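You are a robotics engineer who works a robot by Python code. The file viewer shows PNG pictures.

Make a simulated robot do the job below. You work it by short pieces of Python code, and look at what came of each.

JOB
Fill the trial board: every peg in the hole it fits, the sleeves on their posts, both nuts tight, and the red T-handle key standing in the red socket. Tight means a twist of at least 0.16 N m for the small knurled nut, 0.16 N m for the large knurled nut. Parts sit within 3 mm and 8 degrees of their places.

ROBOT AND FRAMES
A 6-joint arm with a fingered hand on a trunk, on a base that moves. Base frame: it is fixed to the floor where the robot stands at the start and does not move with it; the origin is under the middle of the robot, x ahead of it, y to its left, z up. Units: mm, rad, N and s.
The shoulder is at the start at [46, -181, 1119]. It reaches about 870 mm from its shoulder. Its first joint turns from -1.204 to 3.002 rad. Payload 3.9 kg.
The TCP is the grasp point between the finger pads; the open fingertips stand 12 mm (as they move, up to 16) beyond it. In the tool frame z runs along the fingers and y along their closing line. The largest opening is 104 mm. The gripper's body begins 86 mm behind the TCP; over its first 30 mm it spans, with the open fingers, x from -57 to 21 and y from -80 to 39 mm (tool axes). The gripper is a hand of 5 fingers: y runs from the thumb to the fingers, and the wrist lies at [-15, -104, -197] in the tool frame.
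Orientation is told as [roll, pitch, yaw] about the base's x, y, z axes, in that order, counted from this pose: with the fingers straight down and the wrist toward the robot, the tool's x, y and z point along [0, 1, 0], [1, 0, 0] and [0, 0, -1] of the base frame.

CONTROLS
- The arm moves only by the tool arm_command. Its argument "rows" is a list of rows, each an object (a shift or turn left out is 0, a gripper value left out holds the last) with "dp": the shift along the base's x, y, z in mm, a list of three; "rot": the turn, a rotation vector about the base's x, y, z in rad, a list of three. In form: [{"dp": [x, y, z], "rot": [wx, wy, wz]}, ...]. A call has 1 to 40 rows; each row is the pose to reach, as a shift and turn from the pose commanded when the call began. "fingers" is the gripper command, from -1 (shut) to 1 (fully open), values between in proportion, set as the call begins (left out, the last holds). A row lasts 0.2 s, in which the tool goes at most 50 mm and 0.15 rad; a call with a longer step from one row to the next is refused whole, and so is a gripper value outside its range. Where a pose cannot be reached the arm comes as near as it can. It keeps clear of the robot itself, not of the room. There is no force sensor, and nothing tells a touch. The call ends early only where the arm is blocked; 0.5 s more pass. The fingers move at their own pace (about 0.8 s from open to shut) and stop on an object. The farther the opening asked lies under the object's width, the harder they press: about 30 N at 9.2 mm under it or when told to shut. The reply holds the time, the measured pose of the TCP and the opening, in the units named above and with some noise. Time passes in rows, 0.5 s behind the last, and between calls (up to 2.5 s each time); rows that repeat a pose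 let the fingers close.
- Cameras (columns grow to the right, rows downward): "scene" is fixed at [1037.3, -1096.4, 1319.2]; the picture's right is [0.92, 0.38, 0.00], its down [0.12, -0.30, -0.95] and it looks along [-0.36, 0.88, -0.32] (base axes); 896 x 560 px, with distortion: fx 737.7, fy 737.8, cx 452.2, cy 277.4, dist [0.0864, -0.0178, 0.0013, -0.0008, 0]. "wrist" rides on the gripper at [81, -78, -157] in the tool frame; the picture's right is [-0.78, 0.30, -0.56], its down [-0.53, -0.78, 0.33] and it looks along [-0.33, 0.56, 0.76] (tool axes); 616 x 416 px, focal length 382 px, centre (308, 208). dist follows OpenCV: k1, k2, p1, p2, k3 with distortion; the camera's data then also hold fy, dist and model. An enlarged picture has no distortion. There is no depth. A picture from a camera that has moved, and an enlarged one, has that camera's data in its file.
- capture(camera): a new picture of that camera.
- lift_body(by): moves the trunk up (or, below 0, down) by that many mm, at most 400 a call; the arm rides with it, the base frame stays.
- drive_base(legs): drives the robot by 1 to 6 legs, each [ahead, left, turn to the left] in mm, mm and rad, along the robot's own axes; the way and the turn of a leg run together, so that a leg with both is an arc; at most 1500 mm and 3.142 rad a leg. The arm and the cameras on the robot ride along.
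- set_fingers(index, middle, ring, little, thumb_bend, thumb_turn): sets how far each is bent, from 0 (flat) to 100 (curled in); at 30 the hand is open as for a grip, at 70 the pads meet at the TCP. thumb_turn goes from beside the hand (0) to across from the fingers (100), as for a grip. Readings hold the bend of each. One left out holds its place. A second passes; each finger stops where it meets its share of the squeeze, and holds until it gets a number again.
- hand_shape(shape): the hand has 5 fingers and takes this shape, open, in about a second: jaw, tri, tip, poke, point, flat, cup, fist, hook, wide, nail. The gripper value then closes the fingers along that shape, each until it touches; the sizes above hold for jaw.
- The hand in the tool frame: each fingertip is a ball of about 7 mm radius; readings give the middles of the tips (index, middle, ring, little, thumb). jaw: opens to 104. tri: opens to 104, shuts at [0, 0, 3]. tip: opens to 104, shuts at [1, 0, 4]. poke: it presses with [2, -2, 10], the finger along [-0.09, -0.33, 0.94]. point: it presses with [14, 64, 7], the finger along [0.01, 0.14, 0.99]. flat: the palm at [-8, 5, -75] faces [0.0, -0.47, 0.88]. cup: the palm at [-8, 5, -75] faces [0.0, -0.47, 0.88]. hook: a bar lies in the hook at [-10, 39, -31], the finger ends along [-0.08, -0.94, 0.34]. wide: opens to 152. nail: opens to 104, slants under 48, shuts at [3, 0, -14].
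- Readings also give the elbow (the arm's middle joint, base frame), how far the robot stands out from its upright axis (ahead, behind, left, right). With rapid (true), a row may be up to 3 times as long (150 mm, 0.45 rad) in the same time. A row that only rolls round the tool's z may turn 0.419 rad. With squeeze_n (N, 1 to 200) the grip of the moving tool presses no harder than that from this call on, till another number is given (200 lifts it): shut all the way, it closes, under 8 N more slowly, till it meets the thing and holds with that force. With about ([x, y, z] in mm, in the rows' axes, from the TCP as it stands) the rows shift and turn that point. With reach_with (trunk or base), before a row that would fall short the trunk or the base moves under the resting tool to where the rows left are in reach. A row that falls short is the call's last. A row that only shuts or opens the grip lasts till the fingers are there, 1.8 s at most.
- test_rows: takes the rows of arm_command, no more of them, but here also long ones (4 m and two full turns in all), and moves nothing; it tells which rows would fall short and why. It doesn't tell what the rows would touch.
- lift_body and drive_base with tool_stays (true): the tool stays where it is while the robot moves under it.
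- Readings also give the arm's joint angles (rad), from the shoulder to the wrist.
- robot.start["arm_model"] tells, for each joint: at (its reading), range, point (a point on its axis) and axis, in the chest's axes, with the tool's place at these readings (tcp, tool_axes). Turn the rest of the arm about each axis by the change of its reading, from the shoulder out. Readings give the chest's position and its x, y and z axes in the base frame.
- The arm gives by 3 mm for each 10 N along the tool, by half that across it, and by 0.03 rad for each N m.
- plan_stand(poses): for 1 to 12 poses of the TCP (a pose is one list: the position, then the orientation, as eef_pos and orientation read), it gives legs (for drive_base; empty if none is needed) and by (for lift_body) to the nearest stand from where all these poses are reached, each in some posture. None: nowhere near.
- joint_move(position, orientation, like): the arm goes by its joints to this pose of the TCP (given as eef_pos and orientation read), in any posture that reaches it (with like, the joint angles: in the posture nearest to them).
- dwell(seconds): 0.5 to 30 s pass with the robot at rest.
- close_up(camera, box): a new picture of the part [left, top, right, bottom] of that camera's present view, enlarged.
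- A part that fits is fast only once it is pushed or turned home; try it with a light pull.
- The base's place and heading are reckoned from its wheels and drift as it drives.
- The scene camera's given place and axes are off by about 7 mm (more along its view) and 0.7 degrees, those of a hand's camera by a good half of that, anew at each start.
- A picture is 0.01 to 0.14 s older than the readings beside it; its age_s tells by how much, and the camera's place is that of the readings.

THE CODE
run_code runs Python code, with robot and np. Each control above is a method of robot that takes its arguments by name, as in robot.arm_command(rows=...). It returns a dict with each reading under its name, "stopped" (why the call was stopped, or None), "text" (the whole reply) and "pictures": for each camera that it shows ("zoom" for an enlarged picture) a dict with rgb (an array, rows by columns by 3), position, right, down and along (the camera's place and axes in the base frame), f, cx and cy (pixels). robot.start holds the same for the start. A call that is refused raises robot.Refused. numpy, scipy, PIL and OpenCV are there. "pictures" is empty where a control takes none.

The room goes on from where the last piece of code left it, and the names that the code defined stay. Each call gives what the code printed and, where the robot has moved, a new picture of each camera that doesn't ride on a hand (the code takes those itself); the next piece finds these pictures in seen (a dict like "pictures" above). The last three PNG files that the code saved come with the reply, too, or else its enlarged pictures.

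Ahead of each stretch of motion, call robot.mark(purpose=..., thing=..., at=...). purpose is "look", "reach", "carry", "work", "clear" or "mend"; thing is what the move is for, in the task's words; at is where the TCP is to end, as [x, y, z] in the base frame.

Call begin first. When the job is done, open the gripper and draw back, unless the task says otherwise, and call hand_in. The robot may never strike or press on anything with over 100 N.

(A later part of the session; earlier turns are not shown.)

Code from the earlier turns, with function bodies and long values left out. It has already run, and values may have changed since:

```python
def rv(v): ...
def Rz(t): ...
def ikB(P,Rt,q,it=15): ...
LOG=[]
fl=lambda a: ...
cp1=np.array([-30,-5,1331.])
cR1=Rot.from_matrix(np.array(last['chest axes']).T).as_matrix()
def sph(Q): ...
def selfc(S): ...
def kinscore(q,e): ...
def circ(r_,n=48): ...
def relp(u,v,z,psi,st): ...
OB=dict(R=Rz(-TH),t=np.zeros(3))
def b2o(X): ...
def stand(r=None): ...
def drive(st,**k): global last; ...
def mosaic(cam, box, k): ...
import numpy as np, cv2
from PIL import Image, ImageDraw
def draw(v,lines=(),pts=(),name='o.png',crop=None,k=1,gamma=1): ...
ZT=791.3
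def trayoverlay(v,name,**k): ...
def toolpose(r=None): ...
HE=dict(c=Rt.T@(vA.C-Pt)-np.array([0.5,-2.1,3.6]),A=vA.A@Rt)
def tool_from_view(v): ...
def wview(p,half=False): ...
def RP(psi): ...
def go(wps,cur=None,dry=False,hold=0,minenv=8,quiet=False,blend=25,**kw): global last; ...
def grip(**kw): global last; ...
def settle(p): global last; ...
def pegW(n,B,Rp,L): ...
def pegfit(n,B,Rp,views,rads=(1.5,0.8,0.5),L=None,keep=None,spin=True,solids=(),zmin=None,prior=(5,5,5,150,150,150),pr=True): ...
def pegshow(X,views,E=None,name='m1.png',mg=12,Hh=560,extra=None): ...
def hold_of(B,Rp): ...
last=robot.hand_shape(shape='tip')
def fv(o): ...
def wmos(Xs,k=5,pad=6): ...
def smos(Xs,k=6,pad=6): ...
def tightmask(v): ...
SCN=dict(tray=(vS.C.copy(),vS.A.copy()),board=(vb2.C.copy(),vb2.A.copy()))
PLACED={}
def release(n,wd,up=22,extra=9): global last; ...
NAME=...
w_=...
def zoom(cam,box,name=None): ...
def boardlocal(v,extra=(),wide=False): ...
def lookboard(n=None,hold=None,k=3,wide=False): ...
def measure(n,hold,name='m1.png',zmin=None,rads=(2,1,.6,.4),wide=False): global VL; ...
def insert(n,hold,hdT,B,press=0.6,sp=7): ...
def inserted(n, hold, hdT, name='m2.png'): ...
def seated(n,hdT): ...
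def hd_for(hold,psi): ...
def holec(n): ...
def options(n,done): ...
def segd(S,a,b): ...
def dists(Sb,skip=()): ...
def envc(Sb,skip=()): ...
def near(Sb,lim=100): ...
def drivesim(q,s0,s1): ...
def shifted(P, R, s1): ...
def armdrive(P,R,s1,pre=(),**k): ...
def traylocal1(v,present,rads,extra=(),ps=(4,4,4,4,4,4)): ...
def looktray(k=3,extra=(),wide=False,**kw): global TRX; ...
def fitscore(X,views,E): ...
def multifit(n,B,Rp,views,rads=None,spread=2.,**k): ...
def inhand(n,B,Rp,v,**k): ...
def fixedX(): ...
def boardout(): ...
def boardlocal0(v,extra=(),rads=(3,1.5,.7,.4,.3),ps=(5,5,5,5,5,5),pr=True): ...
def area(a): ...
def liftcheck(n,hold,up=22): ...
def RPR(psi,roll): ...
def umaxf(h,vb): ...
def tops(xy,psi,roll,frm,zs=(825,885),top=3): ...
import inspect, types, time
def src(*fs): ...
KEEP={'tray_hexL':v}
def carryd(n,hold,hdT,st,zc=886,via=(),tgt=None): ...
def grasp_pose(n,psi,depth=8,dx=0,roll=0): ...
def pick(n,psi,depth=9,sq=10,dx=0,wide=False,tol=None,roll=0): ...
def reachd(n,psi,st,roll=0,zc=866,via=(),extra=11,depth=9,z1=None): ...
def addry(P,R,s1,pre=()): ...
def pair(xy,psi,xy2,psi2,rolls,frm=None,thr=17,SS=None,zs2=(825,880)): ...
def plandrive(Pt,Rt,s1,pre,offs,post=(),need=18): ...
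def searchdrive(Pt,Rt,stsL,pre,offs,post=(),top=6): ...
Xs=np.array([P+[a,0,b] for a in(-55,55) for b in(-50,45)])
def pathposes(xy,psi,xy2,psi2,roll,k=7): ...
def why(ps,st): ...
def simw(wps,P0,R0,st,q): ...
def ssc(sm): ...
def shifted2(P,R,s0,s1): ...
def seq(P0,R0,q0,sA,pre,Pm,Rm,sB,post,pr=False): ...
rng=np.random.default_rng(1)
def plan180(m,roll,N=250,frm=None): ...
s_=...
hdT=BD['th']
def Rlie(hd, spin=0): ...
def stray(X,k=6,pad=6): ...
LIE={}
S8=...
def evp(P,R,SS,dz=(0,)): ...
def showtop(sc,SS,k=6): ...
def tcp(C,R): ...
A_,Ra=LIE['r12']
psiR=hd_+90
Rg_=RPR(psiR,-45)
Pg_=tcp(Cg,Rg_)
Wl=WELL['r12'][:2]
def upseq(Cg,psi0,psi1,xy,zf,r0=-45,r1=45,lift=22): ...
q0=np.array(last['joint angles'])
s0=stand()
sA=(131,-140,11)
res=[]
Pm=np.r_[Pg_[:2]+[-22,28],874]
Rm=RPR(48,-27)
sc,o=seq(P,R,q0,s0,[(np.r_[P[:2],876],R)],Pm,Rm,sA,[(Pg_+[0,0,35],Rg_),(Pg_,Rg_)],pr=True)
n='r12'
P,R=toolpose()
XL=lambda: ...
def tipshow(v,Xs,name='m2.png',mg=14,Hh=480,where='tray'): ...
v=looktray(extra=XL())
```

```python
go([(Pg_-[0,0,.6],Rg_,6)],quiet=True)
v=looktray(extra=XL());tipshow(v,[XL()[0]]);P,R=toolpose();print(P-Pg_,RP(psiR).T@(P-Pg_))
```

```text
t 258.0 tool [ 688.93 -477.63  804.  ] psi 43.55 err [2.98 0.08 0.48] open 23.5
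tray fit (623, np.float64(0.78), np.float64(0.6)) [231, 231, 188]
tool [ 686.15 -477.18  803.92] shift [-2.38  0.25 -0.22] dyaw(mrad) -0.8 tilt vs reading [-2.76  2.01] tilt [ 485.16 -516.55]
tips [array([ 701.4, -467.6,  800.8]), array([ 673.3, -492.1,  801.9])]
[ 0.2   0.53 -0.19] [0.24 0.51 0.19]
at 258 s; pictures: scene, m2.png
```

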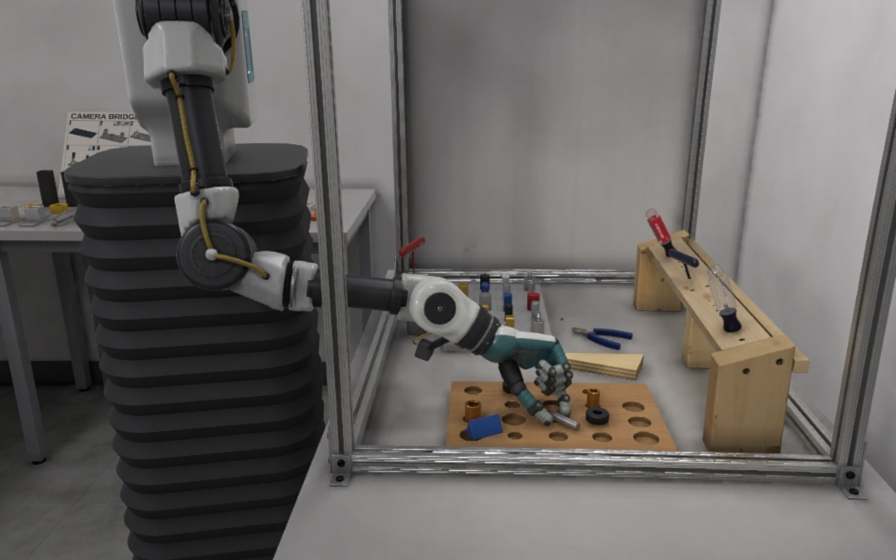

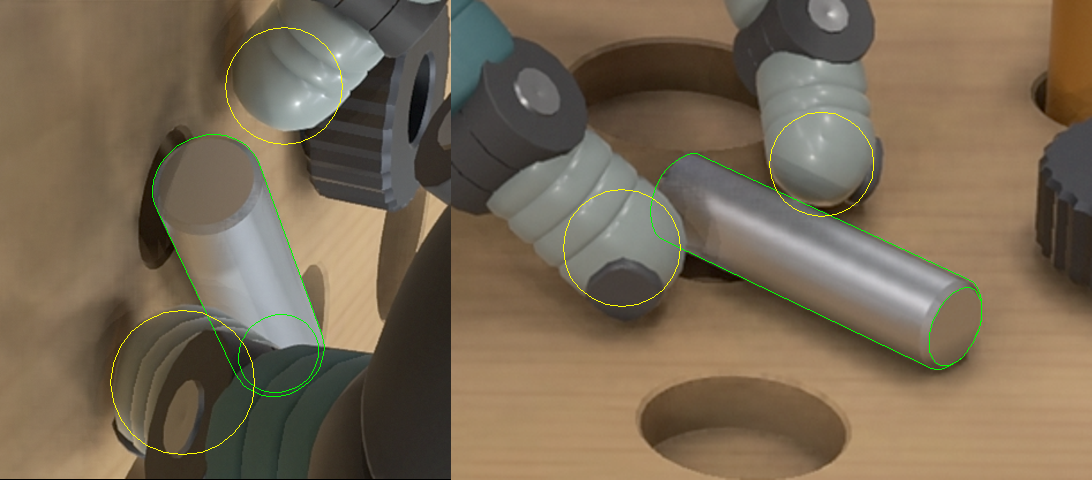

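```python
P,R=toolpose();go([(P-[0,0,1.1],R,3)],quiet=True,fingers=-1,squeeze_n=5,hold=6)
print(last['fingertips'],last['bend'])
v=looktray(extra=XL());tipshow(v,[XL()[0]]);P,R=toolpose();print(P-Pg_)
```

```text
t 259.9 tool [ 686.57 -477.06  804.48] psi 43.44 err [0.42 0.12 1.66] open 4.0
[[1.2, 12.3, 5.3], [-7.5, -4.0, -54.1], [-24.9, -8.1, -60.8], [-36.0, -8.2, -66.3], [0.3, -9.4, 2.8]] [65.0, 97.0, 99.0, 100.0, 69.0, 100.0]
tray fit (630, np.float64(0.54), np.float64(0.66)) [271, 270, 270]
tool [ 687.3  -476.65  804.63] shift [ 1.11  0.31 -0.44] dyaw(mrad) 0.8 tilt vs reading [-4.24  0.02] tilt [ 489.22 -516.55]
tips [array([ 698.2, -470.3,  800.1]), array([ 681.7, -484.4,  802.4])]
[1.35 1.06 0.51]
at 260 s; pictures: scene, m2.png
```

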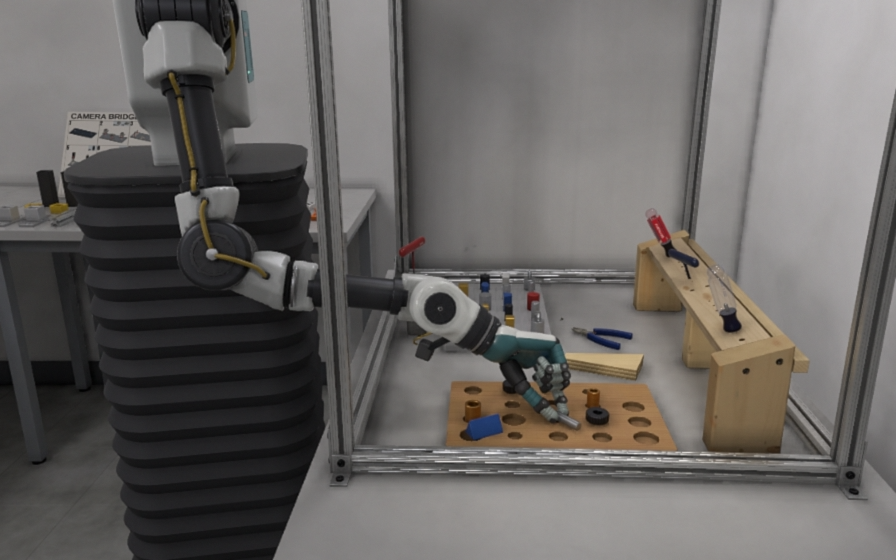

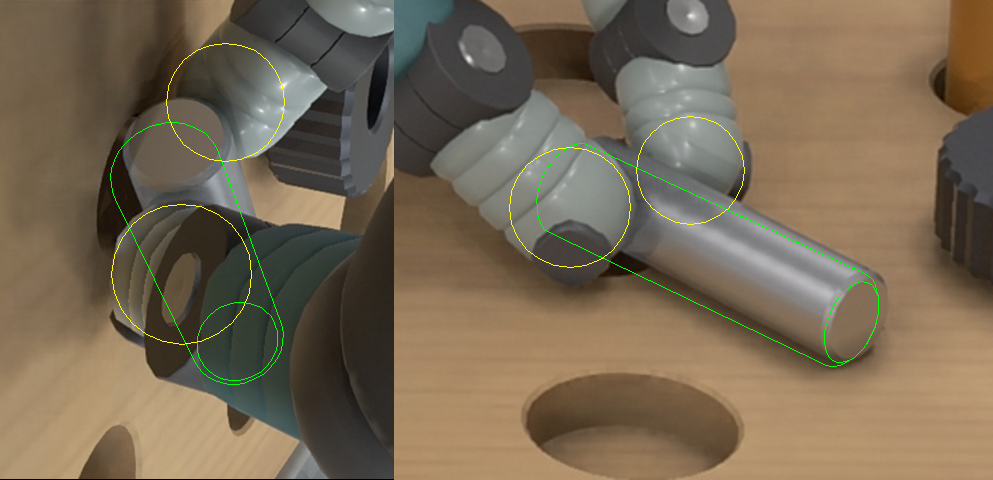

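```python
P,R=toolpose();Bq=A_+R[:,1]*2.2;Rq=Ra.copy()
# peg frame for the upright use: foot = free end
Rf=Rq@np.diag([1,-1,-1.]);Bf=Bq+46*Rq[:,2];hold=hold_of(Bf,Rf);print(hold[0],hold[1][:,2])
go([(P+[0,0,20],R,8)],quiet=True);print(last['fingertips'][0],last['fingertips'][4])
del LIE['r12']
P,R=toolpose();Xn=pegW(n,P+R@hold[0],R@hold[1],46);v=looktray(extra=XL()+[Xn]);P,R=toolpose();Xn=pegW(n,P+R@hold[0],R@hold[1],46);vw,vs=tipshow(v,[Xn])
```

```text
[-24.51   0.86  32.07] [ 0.71 -0.   -0.71]
t 261.0 tool [ 686.68 -476.56  821.94] psi 43.6 err [-0.63  0.09 -2.69] open 0.0
[1.4, 8.8, 4.7] [0.5, -5.8, 2.8]
tray fit (627, np.float64(0.43), np.float64(0.7)) [331, 188, 162]
tool [ 686.78 -477.29  822.65] shift [1.81 0.82 0.79] dyaw(mrad) 0.6 tilt vs reading [-3.5  -0.49] tilt [ 486.65 -515.76]
tips [array([ 694.8, -472.9,  818.3]), array([ 683.7, -482.5,  820.3])]
at 261 s; pictures: scene, m2.png
```

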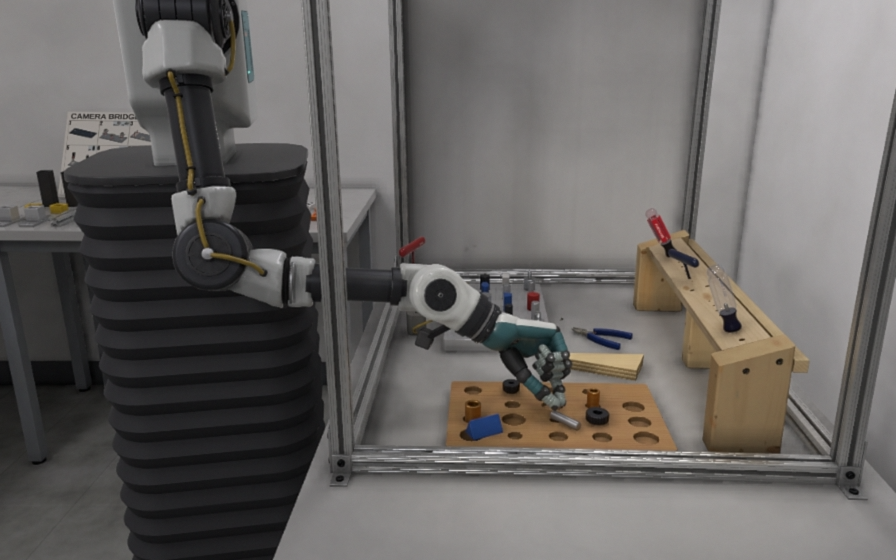

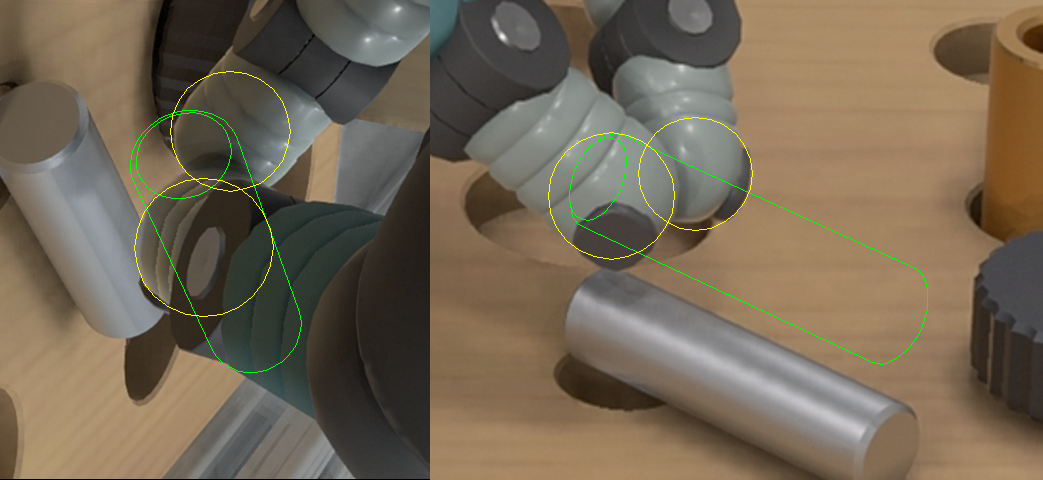

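```python
vs=stray(pegW(n,A_,Ra,46),6,14)
B,Rp,X,E=pegfit('r12',A_+R[:,1]*2.2,Ra,[v,vs],rads=(2.5,1.5,.8,.5),spin=False,prior=(5,5,.3,30,30,150));pegshow(X,[v,vs],E,'m1.png',Hh=330,mg=10);LIE['r12']=(B,Rp)
A_,Ra=LIE['r12'];ax=Ra[:,2];hd_=np.degrees(np.arctan2(ax[1],ax[0]));psiR=hd_+90;print(A_,hd_)
G=A_+37*ax;Ph=np.r_[G[:2],850];P,R=toolpose()
robot.mark(purpose='mend',thing=NAME[n],at=fl(b2o(np.r_[G[:2],797])))
go([(P+[0,0,14],R),(Ph,RP(psiR))],fingers=fv(60))
last=robot.hand_shape(shape='nail');LOG.append(last);print(last['t'],last['opening'],last['fingertips'],last['bend'])
grip(fingers=fv(24))
P,R=toolpose();Xs=np.array([P+[a,0,b] for a in(-50,50) for b in(-25,60)]);s_=smos(Xs,6);Image.fromarray(s_.p['rgb']).save('m2.png')
w_=mosaic('wrist',[230,170,420,350],4);Image.fromarray(w_['rgb']).save('m3.png')
```

```text
peg [ 683.2  -472.24  799.27] axis [ 688.93 -724.82] hd 43.87 n [80, 113] med [0.13, 0.15] sd [ 0.04  0.03  0.03 18.36 19.35  0.97]
[ 683.2  -472.24  799.27] -46.45402185489215
9 rows {'err': np.float64(0.0), 'env': -5, 'near': {'postR': (-5, 2)}, 'bellows': 52, 'smin': 58, 'lim': np.float64(0.77), 'q': array([ 0.45,  0.6 ,  0.  ,  1.06,  1.05, -1.19, -0.97])} every row is in reach
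Traceback (most recent call last):
  File "code174", line 7, in <module>
    go([(P+[0,0,14],R),(Ph,RP(psiR))],fingers=fv(60))
    ~~^^^^^^^^^^^^^^^^^^^^^^^^^^^^^^^^^^^^^^^^^^^^^^^
  File "code49", line 47, in go
    assert tx.startswith('every row') and sm['env']>=minenv and sm['bellows']>-5 and len(rows)<=40,(tx,sm)
           ^^^^^^^^^^^^^^^^^^^^^^^^^^^^^^^^^^^^^^^^^^^^^^^^^^^^^^^^^^^^^^^^^^^^^^^^^^^^^^^^^^^^^^^
AssertionError: ('every row is in reach', {'err': np.float64(0.0), 'env': -5, 'near': {'postR': (-5, 2)}, 'bellows': 52, 'smin': 58, 'lim': np.float64(0.77), 'q': array([ 0.45,  0.6 ,  0.  ,  1.06,  1.05, -1.19, -0.97])})
at 261 s; pictures: scene, m1.png
```

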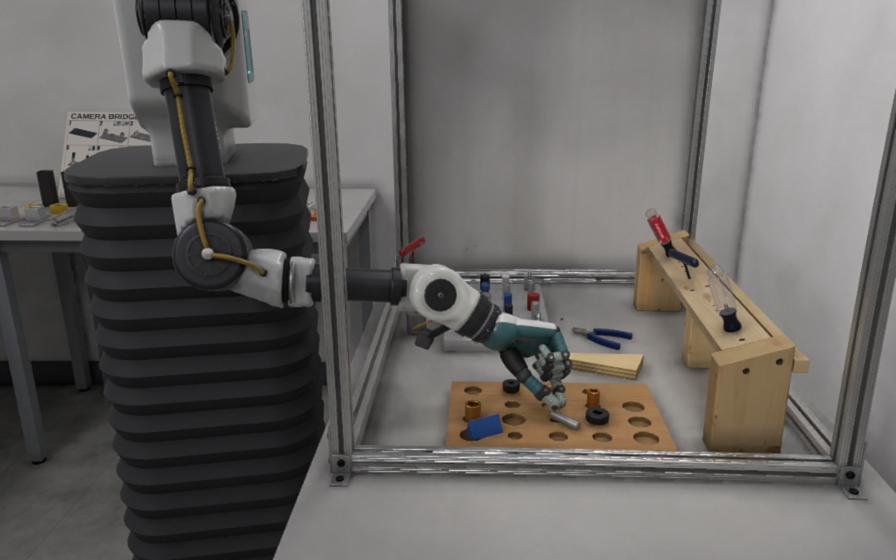

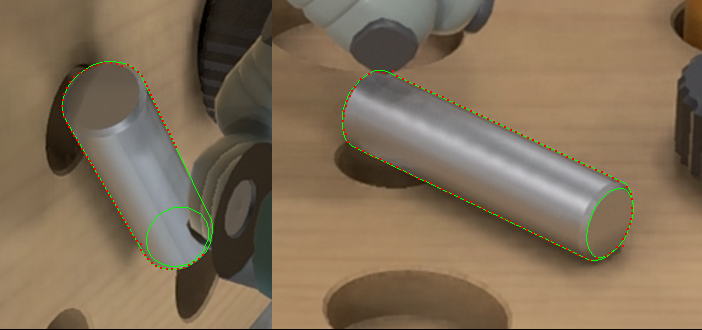

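```python
P,R=toolpose();cpos=P+R@HE['c'];print(cpos,HE)
Xs=np.array([cpos+[a,0,b] for a in(-60,60) for b in(-45,70)]);s_=stray(Xs,6)
L_=[]
for r_,col in((20,'yellow'),(32,'red')):
    cc=s_.pr(cpos)+circ(r_*s_.ppm(cpos),30);L_.append((np.r_[cc,cc[:1]],col))
A_w=HE['A']@R.T
for k,col in enumerate(('red','lime','cyan')): L_.append((s_.pr(np.array([cpos,cpos+A_w[k]*20])),col))
draw(s_,L_,name='m1.png',k=1,gamma=.6)
Xs=np.array([P+[a,0,b] for a in(-110,60) for b in(-20,110)]);s_=stray(Xs,6);draw(s_,[],name='m2.png',k=1,gamma=.7);
```

```text
[ 513.46 -406.83  880.32] {'c': array([  79.83,  -77.21, -161.24]), 'A': array([[-0.78,  0.29, -0.56],
       [-0.53, -0.78,  0.34],
       [-0.33,  0.56,  0.76]])}
at 261 s; pictures: m1.png, m2.png
```

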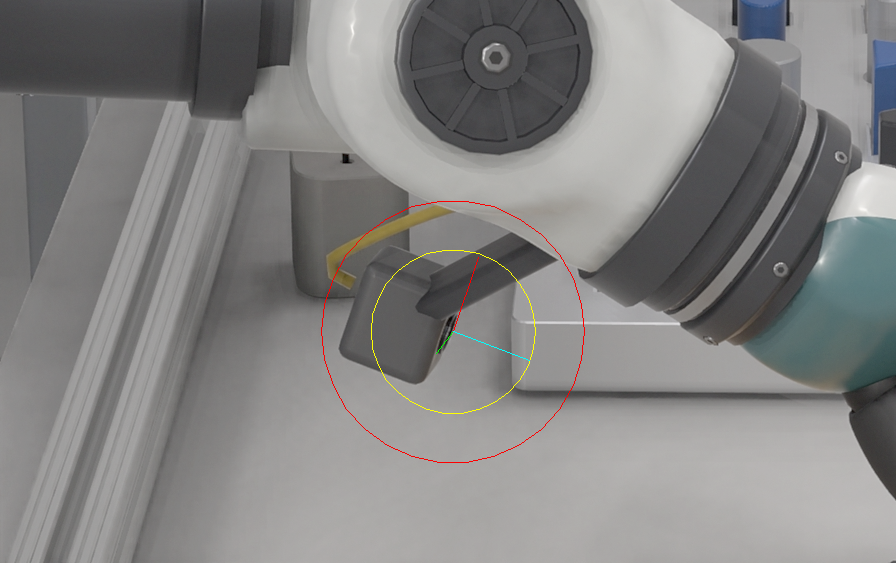

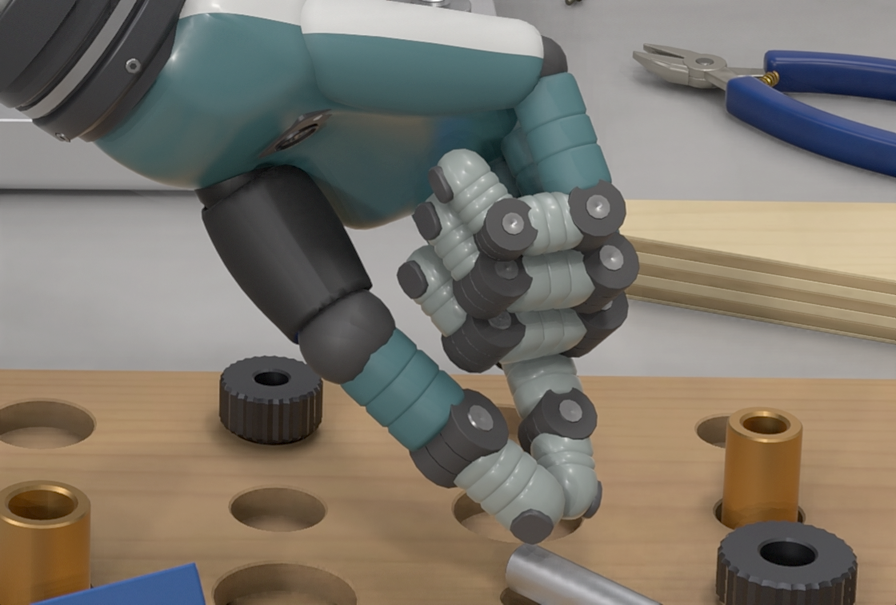

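```python
print(last['t'], last['shape'], stand(), toolpose()[0])
CAMB=np.array([HE['c']+HE['A'].T@np.array([a,b,c]) for a in(-13,13) for b in(-13,13) for c in(-24,0)])
for rl in (-45,-55,-60,-65,-70,-75,-80):
    R_=RPR(0,rl);print(rl,'camera lowest rel TCP',round((CAMB@R_.T)[:,2].min(),1),'foot',round((R_@np.array([38,0,-6]))[2],1))
GB=(A_+38*ax)[:2];GA=(A_+8*ax)[:2]
sB_,qB_=evp(np.r_[GB,797],RP(psiR),S8,(0,45));print('pick B',showtop(sB_,S8))
sA_,qA_=evp(np.r_[GA,797],RP(psiR),S8,(0,45));print('pick A',showtop(sA_,S8))
for p2 in (-60,-40,-20,0,20,40):
    R_=RPR(p2,-66);Pq=np.r_[Wl,ZT-4]-R_@np.array([38,0,-6]);s,q=evp(Pq,R_,S8,(0,25));print('tip in',p2,showtop(s,S8,2),'with pick',showtop(np.minimum(s,sB_),S8,3))
```

```text
261.0 tip [ 132.53 -142.84   10.  ] [ 686.78 -477.29  822.65]
-45 camera lowest rel TCP 43.5 foot -22.6
-55 camera lowest rel TCP 11.5 foot -27.7
-60 camera lowest rel TCP -4.7 foot -29.9
-65 camera lowest rel TCP -20.9 foot -31.9
-70 camera lowest rel TCP -38.2 foot -33.7
-75 camera lowest rel TCP -55.6 foot -35.2
-80 camera lowest rel TCP -72.6 foot -36.4
pick B ([([138, -200, 0], 5), ([110, -170, 10], -1), ([138, -140, 10], -3), ([138, -230, 0], -3), ([138, -80, 20], -5), ([110, -260, 0], -6)], 0)
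pick A ([([138, -230, -10], 22), ([138, -170, 0], 20), ([138, -260, -10], 20), ([138, -140, 0], 18), ([110, -200, 0], 15), ([138, -200, 0], 13)], 2)
tip in -60 ([([138, -170, 70], 7), ([138, -200, 70], 6)], 0) with pick ([([-40, -260, -20], -99), ([-40, -260, -10], -99), ([-40, -260, 0], -99)], 0)
tip in -40 ([([138, -170, 50], 35), ([138, -140, 50], 32)], 31) with pick ([([138, -80, 30], -13), ([110, -80, 40], -14), ([110, -110, 40], -15)], 0)
tip in -20 ([([138, -200, 40], 55), ([138, -140, 40], 53)], 96) with pick ([([138, -140, 10], -3), ([138, -80, 20], -5), ([138, -110, 10], -11)], 0)
tip in 0 ([([110, -200, 40], 58), ([110, -170, 40], 57)], 130) with pick ([([110, -170, 10], -1), ([138, -140, 10], -3), ([138, -80, 20], -5)], 0)
tip in 20 ([([110, -50, 50], 45), ([80, -140, 40], 42)], 87) with pick ([([110, -170, 10], -1), ([138, -140, 10], -3), ([138, -80, 20], -5)], 0)
tip in 40 ([([110, -260, 30], 16), ([80, -50, 40], 15)], 0) with pick ([([138, -80, 20], -5), ([110, -170, 10], -10), ([138, -140, 10], -10)], 0)
at 261 s; pictures: none, as the robot has not moved
```

```python
S9=np.array([(u,v,h) for u in(50,80,100,120,138) for v in range(-280,61,20) for h in range(-30,41,5) if u<=umaxf(h,v)]);print(len(S9))
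def evq(P,R,SS,q0,dz=(0,)):
    # like evp, with an explicit seed
    out=[]
    for d in dz:
        Pp=[];Rr=[]
        for st in SS:
            a,_=relp(P[0],P[1],P[2]+d-OB['t'][2],0,st);Pp.append((a-cp1)@cR1);Rr.append(cR1.T@Rz(-np.radians(st[2]))@R)
        q,e,_,_=ikB(np.array(Pp),np.array(Rr),np.tile(q0,(len(SS),1)),25);S,_=sph(q);sts=np.array(SS,float)
        c,s_=np.cos(np.radians(sts[:,2:3])),np.sin(np.radians(sts[:,2:3]))
        Sb=np.stack([sts[:,0:1]+c*S[...,0]-s_*S[...,1],sts[:,1:2]+s_*S[...,0]+c*S[...,1],S[...,2]+OB['t'][2]],-1)
        out.append(np.minimum.reduce([kinscore(q,e),selfc(S)+10,envc(Sb,('tray','board','table'))]))
    return np.min(out,0),q
for rl in (0,15,30,45):
    s,q=evq(np.r_[GA,799],RPR(psiR-180,rl),S9,np.array([.3,.5,0,1.2,-.6,-1.7,2.4]),(0,40));print('A, turned',rl,showtop(s,S9,3),q[s.argmax()].round(2))
for rl in (-15,0,15):
    s,q=evp(np.r_[GB,799],RPR(psiR,rl),S9,(0,40));print('B',rl,showtop(s,S9,3))
for rl in (-30,-15,0):
    s,q=evp(np.r_[GA,799],RPR(psiR,rl),S9,(0,40));print('A',rl,showtop(s,S9,3),evp(np.r_[GA,799],RPR(psiR,rl),[stand()],(0,40))[0])
```

```text
1320
A, turned 0 ([([138, -120, 40], 16), ([138, -120, 35], 13), ([138, -100, 40], 13)], 0) [ 0.04  0.85  0.    1.13  0.64 -1.92  2.73]
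A, turned 15 ([([138, -100, 35], 31), ([138, -100, 30], 30), ([138, -140, 25], 30)], 38) [ 0.08  0.71  0.    1.19  0.27 -1.88  2.8 ]
A, turned 30 ([([138, -100, 25], 38), ([138, -80, 25], 37), ([138, -120, 25], 35)], 58) [ 0.28  0.42  0.    1.05 -0.31 -1.75  2.79]
A, turned 45 ([([50, -280, -30], -99), ([50, -280, -25], -99), ([50, -280, -20], -99)], 0) [ 1.45 -0.4   0.    0.03 -1.23 -1.38  3.  ]
B -15 ([([138, -180, -5], 39), ([138, -140, 0], 37), ([138, -160, 0], 35)], 55)
B 0 ([([138, -160, 5], 6), ([138, -200, 0], 6), ([138, -240, -5], 5)], 0)
B 15 ([([138, -280, 35], -21), ([120, -280, 40], -27), ([138, -140, 40], -29)], 0)
A -30 ([([120, -180, 10], 48), ([138, -140, 5], 48), ([138, -180, 10], 47)], 272) [44.04]
A -15 ([([138, -140, 0], 51), ([120, -160, 0], 48), ([138, -120, 0], 48)], 146) [14.91]
A 0 ([([138, -200, -5], 25), ([138, -240, -10], 24), ([138, -160, 0], 23)], 6) [-2.33]
at 261 s; pictures: none, as the robot has not moved
```

```python
P,R=toolpose()
robot.mark(purpose='mend',thing=NAME[n],at=fl(b2o(np.r_[GA,800])))
go([(np.r_[P[:2],846],RPR(psiR,-35))],fingers=fv(70))
last=robot.hand_shape(shape='nail');LOG.append(last);print(last['t'],last['opening'],last['fingertips'],last['bend'])
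grip(fingers=fv(24))
P,R=toolpose();Xs=np.array([P+[a,0,b] for a in(-50,50) for b in(-25,50)]);s_=stray(Xs,6);draw(s_,[],name='m2.png',k=1.2,gamma=.7)
w_=wview(settle(mosaic('wrist',[230,170,420,350],4)));draw(w_,[],name='m3.png',k=1.1,gamma=.7);print(last['fingertips'])
```

```text
4 rows {'err': np.float64(0.0), 'env': 64, 'near': {}, 'bellows': 52, 'smin': 64, 'lim': np.float64(0.77), 'q': array([ 0.01,  0.45,  0.  ,  1.58,  0.37, -0.74, -0.76])} every row is in reach
t 262.4 tool [ 688.79 -474.15  847.03] psi 43.46 err [2.01 3.15 1.03] open 66.6
263.3 96.3 [[-0.2, 58.3, 2.4], [-9.3, -2.5, -47.2], [-24.9, -7.2, -55.5], [-36.2, -7.9, -62.2], [0.2, -59.3, 0.4]] [30.0, 93.0, 95.0, 96.0, 35.0, 98.0]
t 265.6 open 23.4 [72.0, 93.0, 95.0, 97.0, 50.0, 100.0] [[3.3, 18.1, -14.2], [-9.0, -4.1, -48.3], [2.6, -20.8, -14.7]] None
[[3.3, 18.1, -14.2], [-9.0, -4.1, -48.3], [-24.8, -6.9, -55.7], [-36.2, -7.9, -62.2], [2.6, -20.8, -14.7]]
at 266 s; pictures: scene, m2.png, m3.png
```

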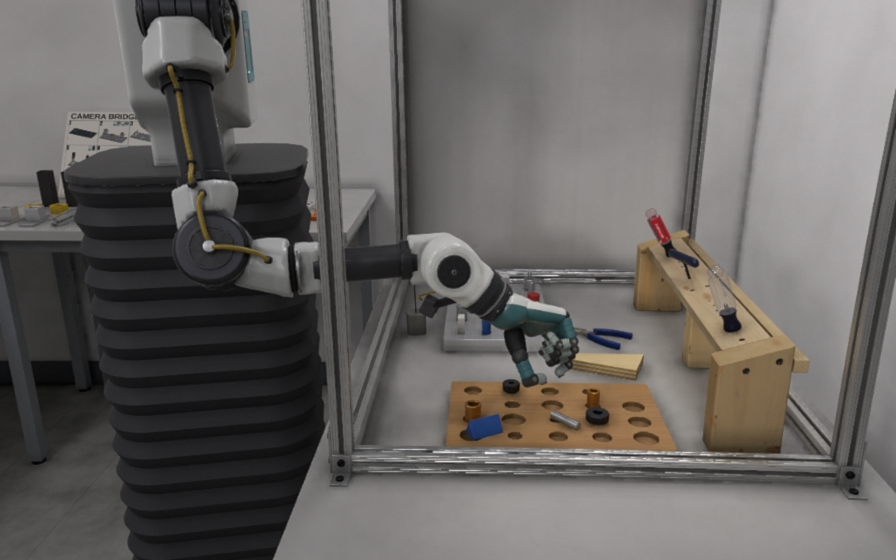

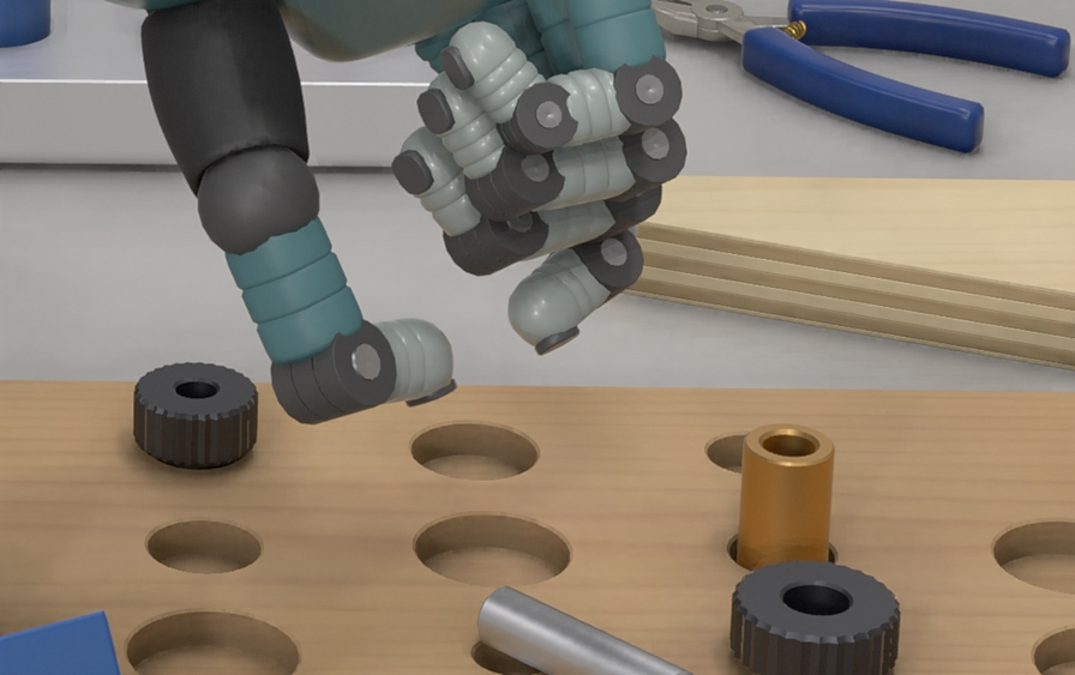

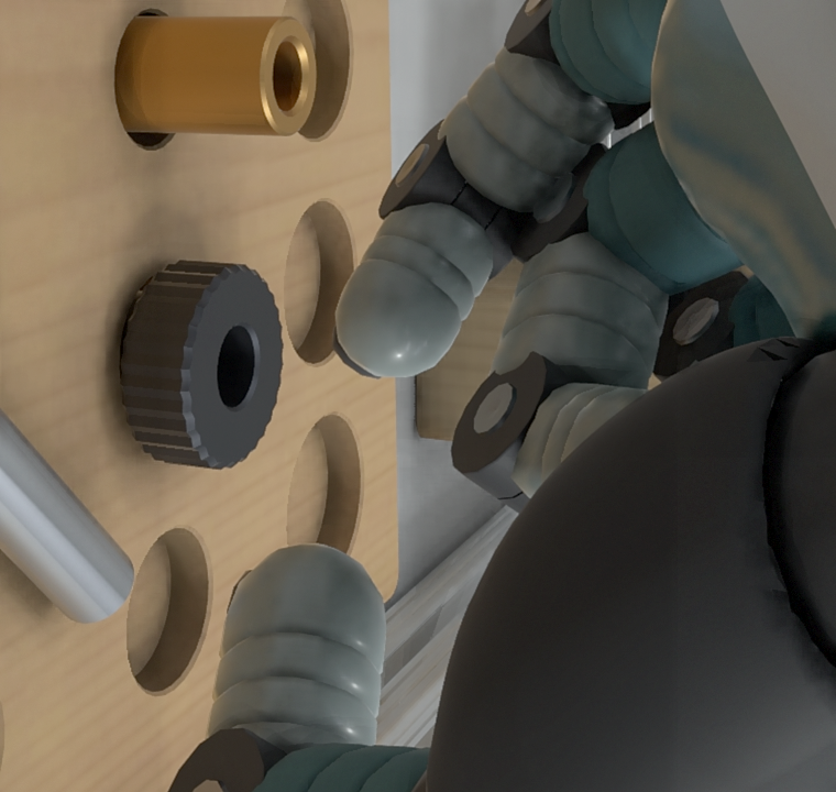

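```python
CN=np.array([3,-0.7,-14.4])
def tcpn(C,R): return np.array(C,float)-R@CN
def fwd(P,R,s0,s1):
    D=Rz(np.radians(s1[2]-s0[2]));return np.r_[s1[:2],0]+D@(P-np.r_[s0[:2],0]),D@R
GA=(A_+7.5*ax)[:2];Rg_=RPR(psiR-180,12);Pg_=tcpn(np.r_[GA,ZT+8.5],Rg_);print(Pg_)
P,R=toolpose();q0=np.array(last['joint angles']);s0=stand()
def tipin(p2,rl=-66): 
    R_=RPR(p2,rl);return np.r_[Wl,ZT-3]-R_@np.array([41.5,-.5,-10.5]),R_
for sA in ((136,-100,30),(136,-120,30),(136,-140,27),(136,-110,35),(136,-140,33),(125,-140,30)):
    Pm,Rm=fwd(P,R,s0,sA);Pm[2]=P[2];ds=drivesim(q0,s0,sA)
    w=[(np.r_[(Pm[:2]+Pg_[:2])/2,860],RPR(-35,-10)),(Pg_+[0,0,40],Rg_),(Pg_,Rg_)]
    a=simw(w,Pm,Rm,sA,q0);o=[]
    for p2 in (-30,-15,0):
        T=tipin(p2);b=simw([(Pg_+[0,0,30],Rg_),((Pg_+T[0])/2+[0,0,40],RPR((p2-136)/2,-22)),(T[0]+[0,0,15],T[1]),T],Pg_,Rg_,sA,a['q']);o.append((p2,round(ssc(b)),b['env'],b['smin'],b['n']))
    print(sA,Pm.round(),ds[:4],round(ssc(a)),{k:a[k] for k in('env','smin','lim','n')},o)
```

```text
[ 687.9  -478.21  787.25]
(136, -100, 30) [ 771. -222.  847.] (65, {}, 81, 272) 26 {'env': 61, 'smin': 46, 'lim': np.float64(0.18), 'n': 31} [(-30, 32, 39, 52, 21), (-15, 32, 45, 52, 23), (0, 32, 49, 52, 24)]
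(136, -120, 30) [ 771. -242.  847.] (65, {}, 81, 278) 29 {'env': 62, 'smin': 49, 'lim': np.float64(0.15), 'n': 31} [(-30, 35, 39, 55, 21), (-15, 35, 45, 55, 23), (0, 35, 49, 55, 24)]
(136, -140, 27) [ 764. -295.  847.] (65, {}, 88, 293) 27 {'env': 63, 'smin': 47, 'lim': np.float64(0.16), 'n': 31} [(-30, 34, 39, 54, 21), (-15, 34, 45, 54, 23), (0, 35, 49, 55, 24)]
(136, -110, 35) [ 779. -176.  847.] (65, {}, 72, 270) 32 {'env': 50, 'smin': 52, 'lim': np.float64(0.14), 'n': 32} [(-30, 35, 39, 55, 21), (-15, 35, 45, 55, 23), (0, 35, 49, 55, 24)]
(136, -140, 33) [ 776. -229.  847.] (65, {}, 75, 279) 28 {'env': 62, 'smin': 55, 'lim': np.float64(0.11), 'n': 31} [(-30, 30, 39, 59, 21), (-15, 32, 45, 59, 23), (0, 32, 49, 59, 24)]
(125, -140, 30) [ 760. -262.  847.] (65, {}, 92, 275) 24 {'env': 63, 'smin': 44, 'lim': np.float64(0.16), 'n': 31} [(-30, 31, 39, 51, 21), (-15, 31, 45, 51, 23), (0, 31, 49, 51, 24)]
at 266 s; pictures: none, as the robot has not moved
```

```python
drive((135,-120,31));P,R=toolpose()
go([(np.r_[(P[:2]+Pg_[:2])/2,858],RPR(-35,-10)),(Pg_+[0,0,50],Rg_),(Pg_+[0,0,36],Rg_,14)],hold=1)
def nailmask(v):
    tightmask(v);r=v.p['reading'];P,R=tool_from_view(v);m=v.mask.astype(np.uint8);ft=np.array(r['fingertips'],float);ball=lambda c,rad:v.pr(P+R@c)+circ(rad*v.ppm(P+R@c),20)
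    for t,ch in ((ft[4],[([0,0,0],10),([0,-20,-4],14),([0,-22,-35],15)]),(ft[0],[([0,0,0],9),([0,17,-5],12),([0,24,-28],13)])):
        for a,b in zip(ch[:-1],ch[1:]): cv2.fillConvexPoly(m,cv2.convexHull(np.vstack([ball(t+a[0],a[1]),ball(t+b[0],b[1])]).astype(np.int32)),1)
    v.mask=m>0
v=looktray(wide=True,extra=XL());trayoverlay(v,'m1.png',k=0.6);KEEP['tray_r12b']=v;tipshow(v,[XL()[-1]]);print(list(LIE),toolpose()[0]-Pg_)
```

```text
stand [ 135.28 -119.62   31.03] t 267.0
32 rows {'err': np.float64(0.0), 'env': 62, 'near': {}, 'bellows': 58, 'smin': 60, 'lim': np.float64(0.11), 'q': array([ 0.28,  0.57,  0.  ,  1.  ,  0.08, -1.85,  2.67])} every row is in reach
t 273.5 tool [ 687.   -476.77  824.23] psi -136.33 err [-0.9   1.43  0.99] open 23.6
tray fit (266, np.float64(0.36), np.float64(0.85)) [164, 158, 157, 116, 114, 107, 74, 62, 36]
tool [ 686.19 -475.14  822.76] shift [-1.01  4.14 -1.64] dyaw(mrad) 2.9 tilt vs reading [-1.43  2.98] tilt [ 141.02 -151.81]
tips [array([ 671. , -489.2,  836.3]), array([ 700.9, -460.4,  837.7])]
['tri', 'r12'] [-1.71  3.06 35.52]
at 273 s; pictures: scene, m1.png, m2.png
```

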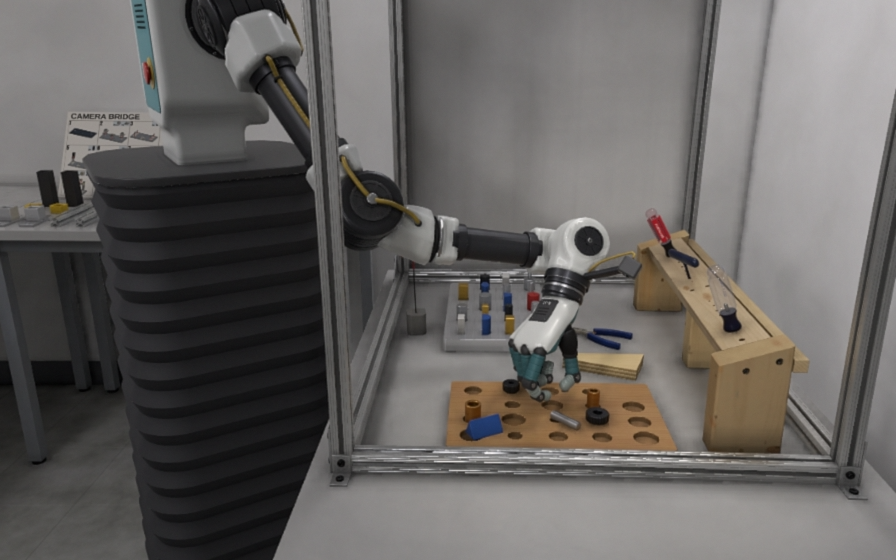

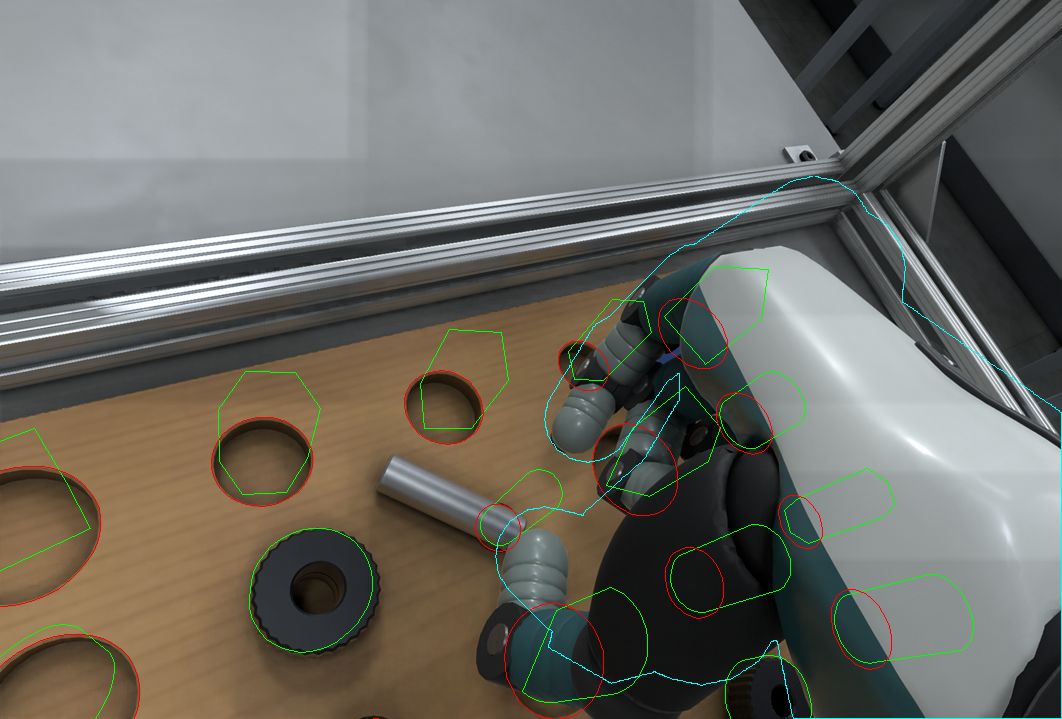

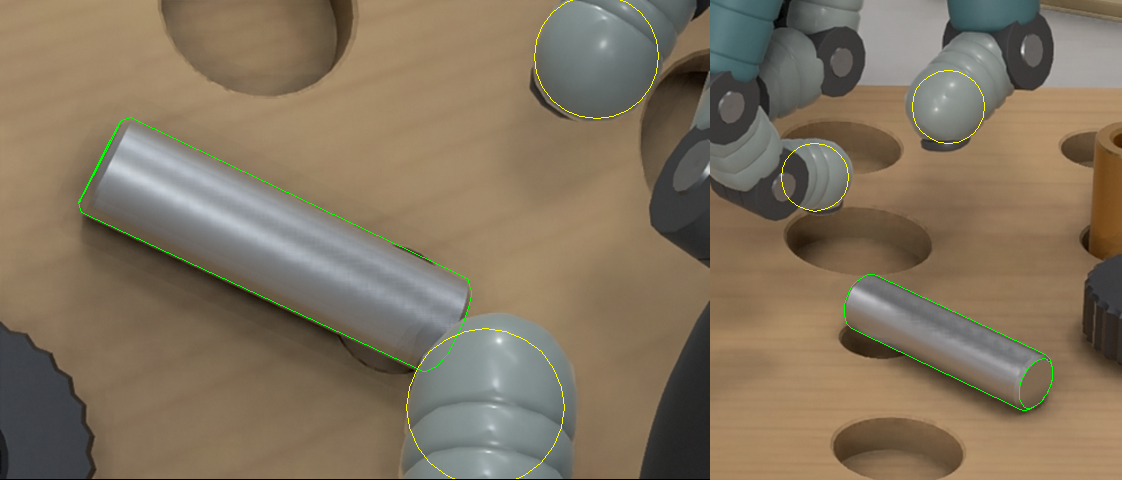

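```python
Pq=Pg_-[0,0,1.3]
go([(Pq+[0,0,18],Rg_,12),(Pq,Rg_,7)],quiet=True,blend=4)
grip(fingers=-1,squeeze_n=5)
v=looktray(extra=XL());vw,vs=tipshow(v,[XL()[-1]]);P,R=toolpose();print(P-Pg_,RP(psiR-180).T@(P-Pg_))
```

```text
t 275.1 tool [ 688.56 -476.45  785.19] psi -136.62 err [ 0.66  1.76 -0.76] open 23.3
t 276.7 open 6.2 [75.0, 96.0, 99.0, 100.0, 50.0, 100.0] [[4.6, 8.5, -13.6], [-9.4, -4.0, -51.8], [3.3, -13.1, -15.5]] None
tray fit (262, np.float64(0.37), np.float64(0.83)) [145, 112, 92]
tool [ 688.1  -478.59  786.61] shift [ 1.48  1.2  -0.13] dyaw(mrad) -0.3 tilt vs reading [-1.15  1.69] tilt [ 138.1  -151.64]
tips [array([ 683.1, -485.7,  800.9]), array([ 697.7, -469.6,  802.4])]
[ 0.19 -0.38 -0.64] [0.41 0.13 0.64]
at 277 s; pictures: scene, m2.png
```

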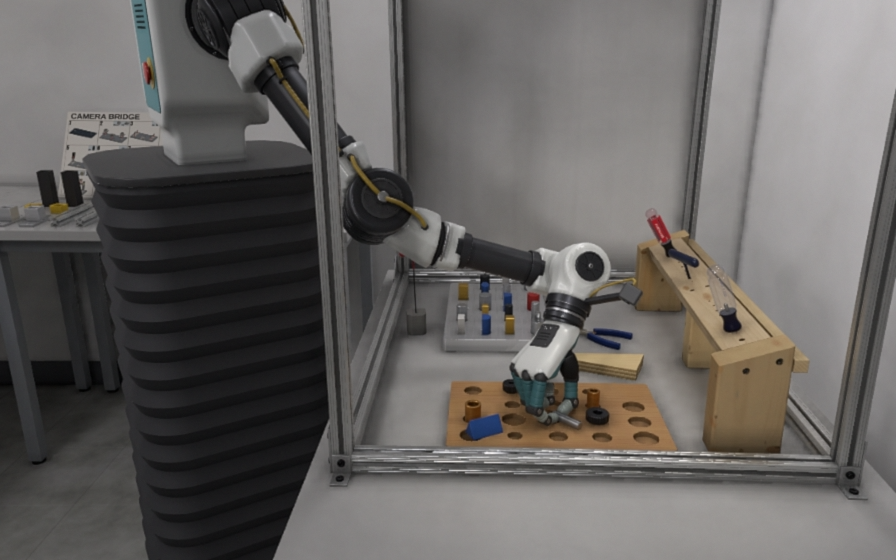

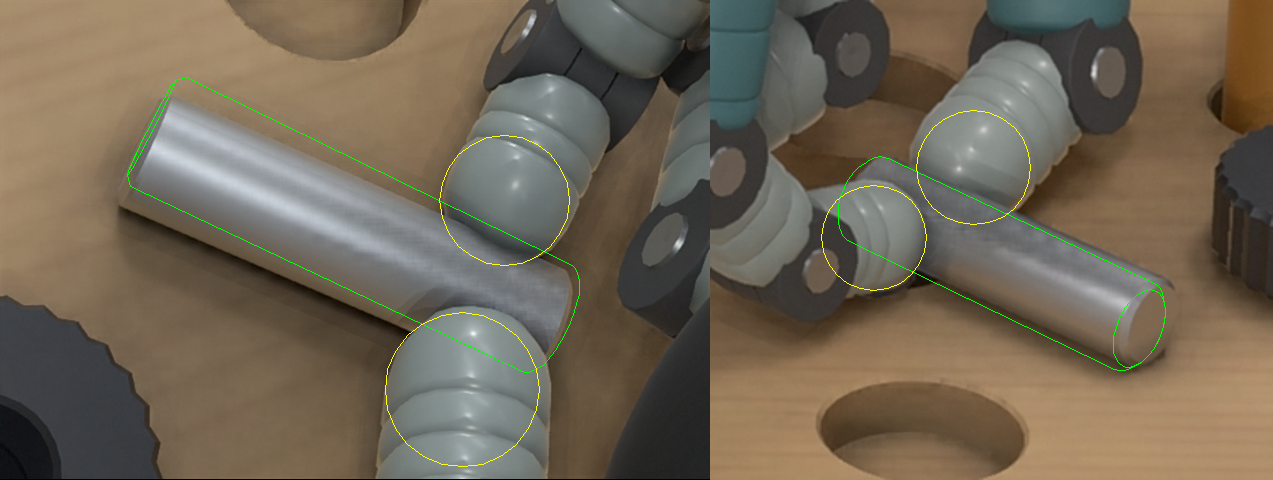

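```python
P,R=toolpose();Bq=A_-R[:,1]*2.0*np.r_[1,1,0];Rf=Ra@np.diag([1,-1,-1.]);hold=hold_of(Bq+46*ax,Rf);print(hold[0],hold[1][:,2])
go([(P+[0,0,24],R,8)],quiet=True);print(last['fingertips'][0],last['fingertips'][4])
XT=[pegW('tri',*LIE['tri'],46)]
P,R=toolpose();Xn=pegW(n,P+R@hold[0],R@hold[1],46);v=looktray(extra=XL()+[Xn]);P,R=toolpose();Xn=pegW(n,P+R@hold[0],R@hold[1],46);vw,vs=tipshow(v,[Xn],mg=18)
```

```text
[39.84 -2.93 -4.72] [-0.98  0.   -0.2 ]
t 277.9 tool [ 689.56 -474.84  811.77] psi -136.75 err [1.47 3.75 1.16] open 6.2
[4.6, 8.5, -13.6] [2.4, -12.8, -14.5]
tray fit (263, np.float64(0.41), np.float64(0.83)) [148, 144, 135]
tool [ 687.34 -479.27  810.88] shift [ 0.22 -1.93  0.47] dyaw(mrad) 0.7 tilt vs reading [-3.11  1.07] tilt [ 137.25 -152.36]
tips [array([ 682.4, -486.3,  825.1]), array([ 696.3, -470. ,  825.5])]
at 278 s; pictures: scene, m2.png
```

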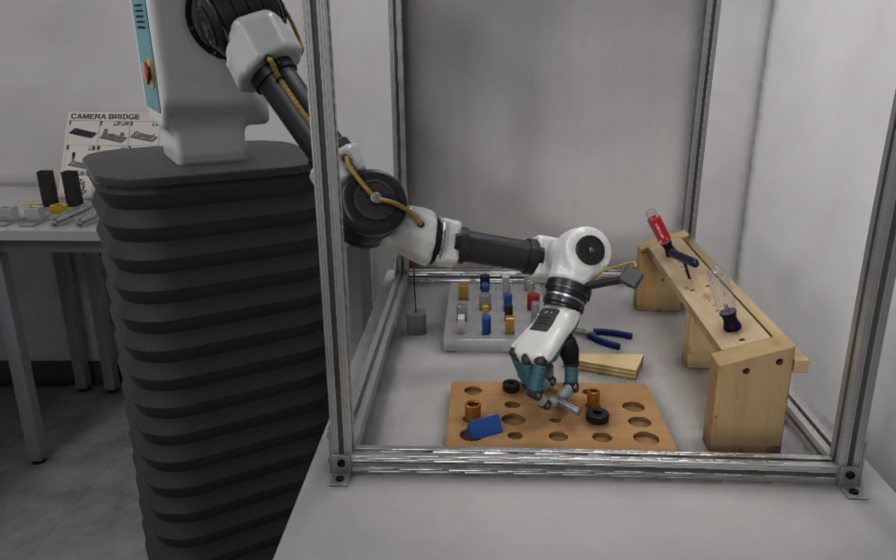

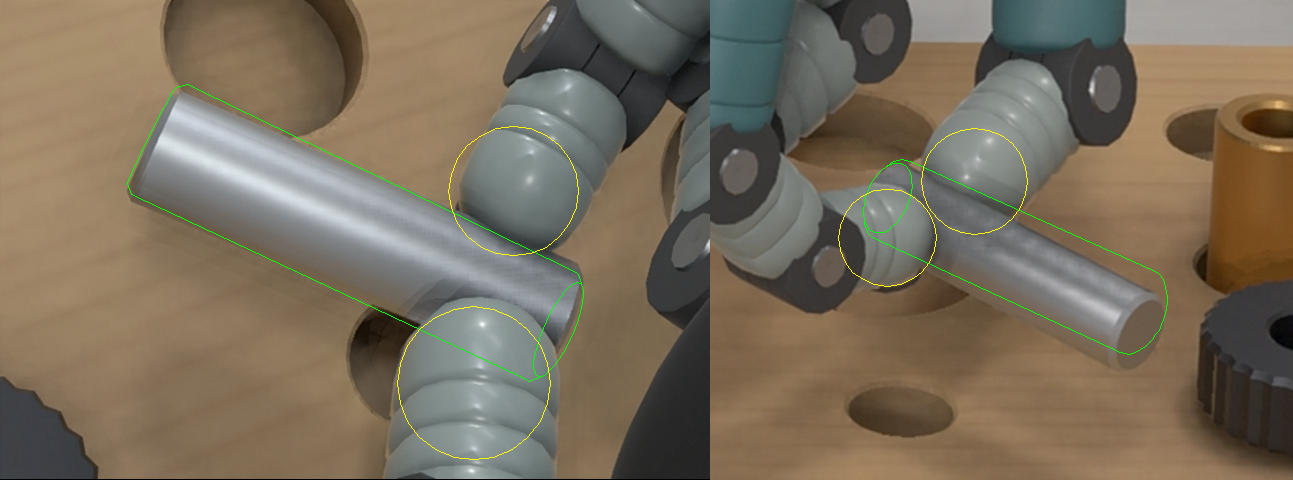

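```python
del LIE['r12']
def nailfit(n,hold,v,name='m1.png',where='tray',keepz=30,rads=(2.5,1.5,.8,.5),prior=(5,5,5,150,150,150),solids=()):
    P,R=toolpose();X=pegW(n,P+R@hold[0],R@hold[1],46);vw=wmos(X,5,12);vw.C,vw.A=v.C.copy(),v.A.copy();nailmask(vw);vs=smos(X,6,8);vs.C,vs.A=[a.copy() for a in SCN[where]]
    B,Rp,X,E=pegfit(n,P+R@hold[0],R@hold[1],[vw,vs],rads=rads,keep=[None,lambda Y0,m:Y0[:,2]<keepz],spin=n[0]!='r',prior=prior,solids=solids);pegshow(X,[vw,vs],E,name,Hh=420,mg=10);h=hold_of(B,Rp)
    print('hold',h[0],'axis in tool',h[1][:,2],'angle from tool z',round(np.degrees(np.arctan2(-h[1][0,2],-h[1][2,2])),1));return B,Rp,h
B,Rp,hold=nailfit(n,hold,v,keepz=27)
def tippose(hold,p2,tilt,foot):
    # tool pose with the peg leaning by tilt (deg) away from the wrist, no side lean
    a=np.array([np.cos(np.radians(p2+90)),np.sin(np.radians(p2+90)),0]);want=np.array([0,0,1.])*np.cos(np.radians(tilt))-a*np.sin(np.radians(tilt))
    ang=np.degrees(np.arctan2(-hold[1][0,2],-hold[1][2,2]));R_=RPR(p2,-(ang-tilt));z=R_@hold[1][:,2];c=np.cross(z,want);R_=rv(c)@R_
    return np.array(foot)-R_@hold[0],R_
for tilt in (6,8,10,12):
    T=tippose(hold,-15,tilt,np.r_[Wl,ZT-7]);cb=T[0]+CAMB@T[1].T;print(tilt,T[0].round(1),'camera',cb.min(0).round(),cb.max(0).round(),evp(T[0],T[1],[stand()])[0].round())
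```

```text
peg [ 714.55 -504.63  820.59] axis [-692.43  717.82] hd 30.77 n [161, 58] med [0.1, 0.67] sd [ 0.02  0.01  0.04 13.16 14.59  1.48]
hold [38.32 -2.37 -1.96] axis in tool [-0.96  0.01 -0.27] angle from tool z 74.1
6 [ 683.8 -493.2  821.3] camera [ 632. -306.  789.] [ 672. -272.  823.] [46.]
8 [ 683.5 -494.4  820.7] camera [ 632. -306.  795.] [ 672. -273.  829.] [49.]
10 [ 683.2 -495.5  820.1] camera [ 632. -307.  801.] [ 671. -274.  835.] [51.]
12 [ 682.9 -496.6  819.4] camera [ 632. -308.  807.] [ 671. -275.  841.] [53.]
at 278 s; pictures: m1.png
```

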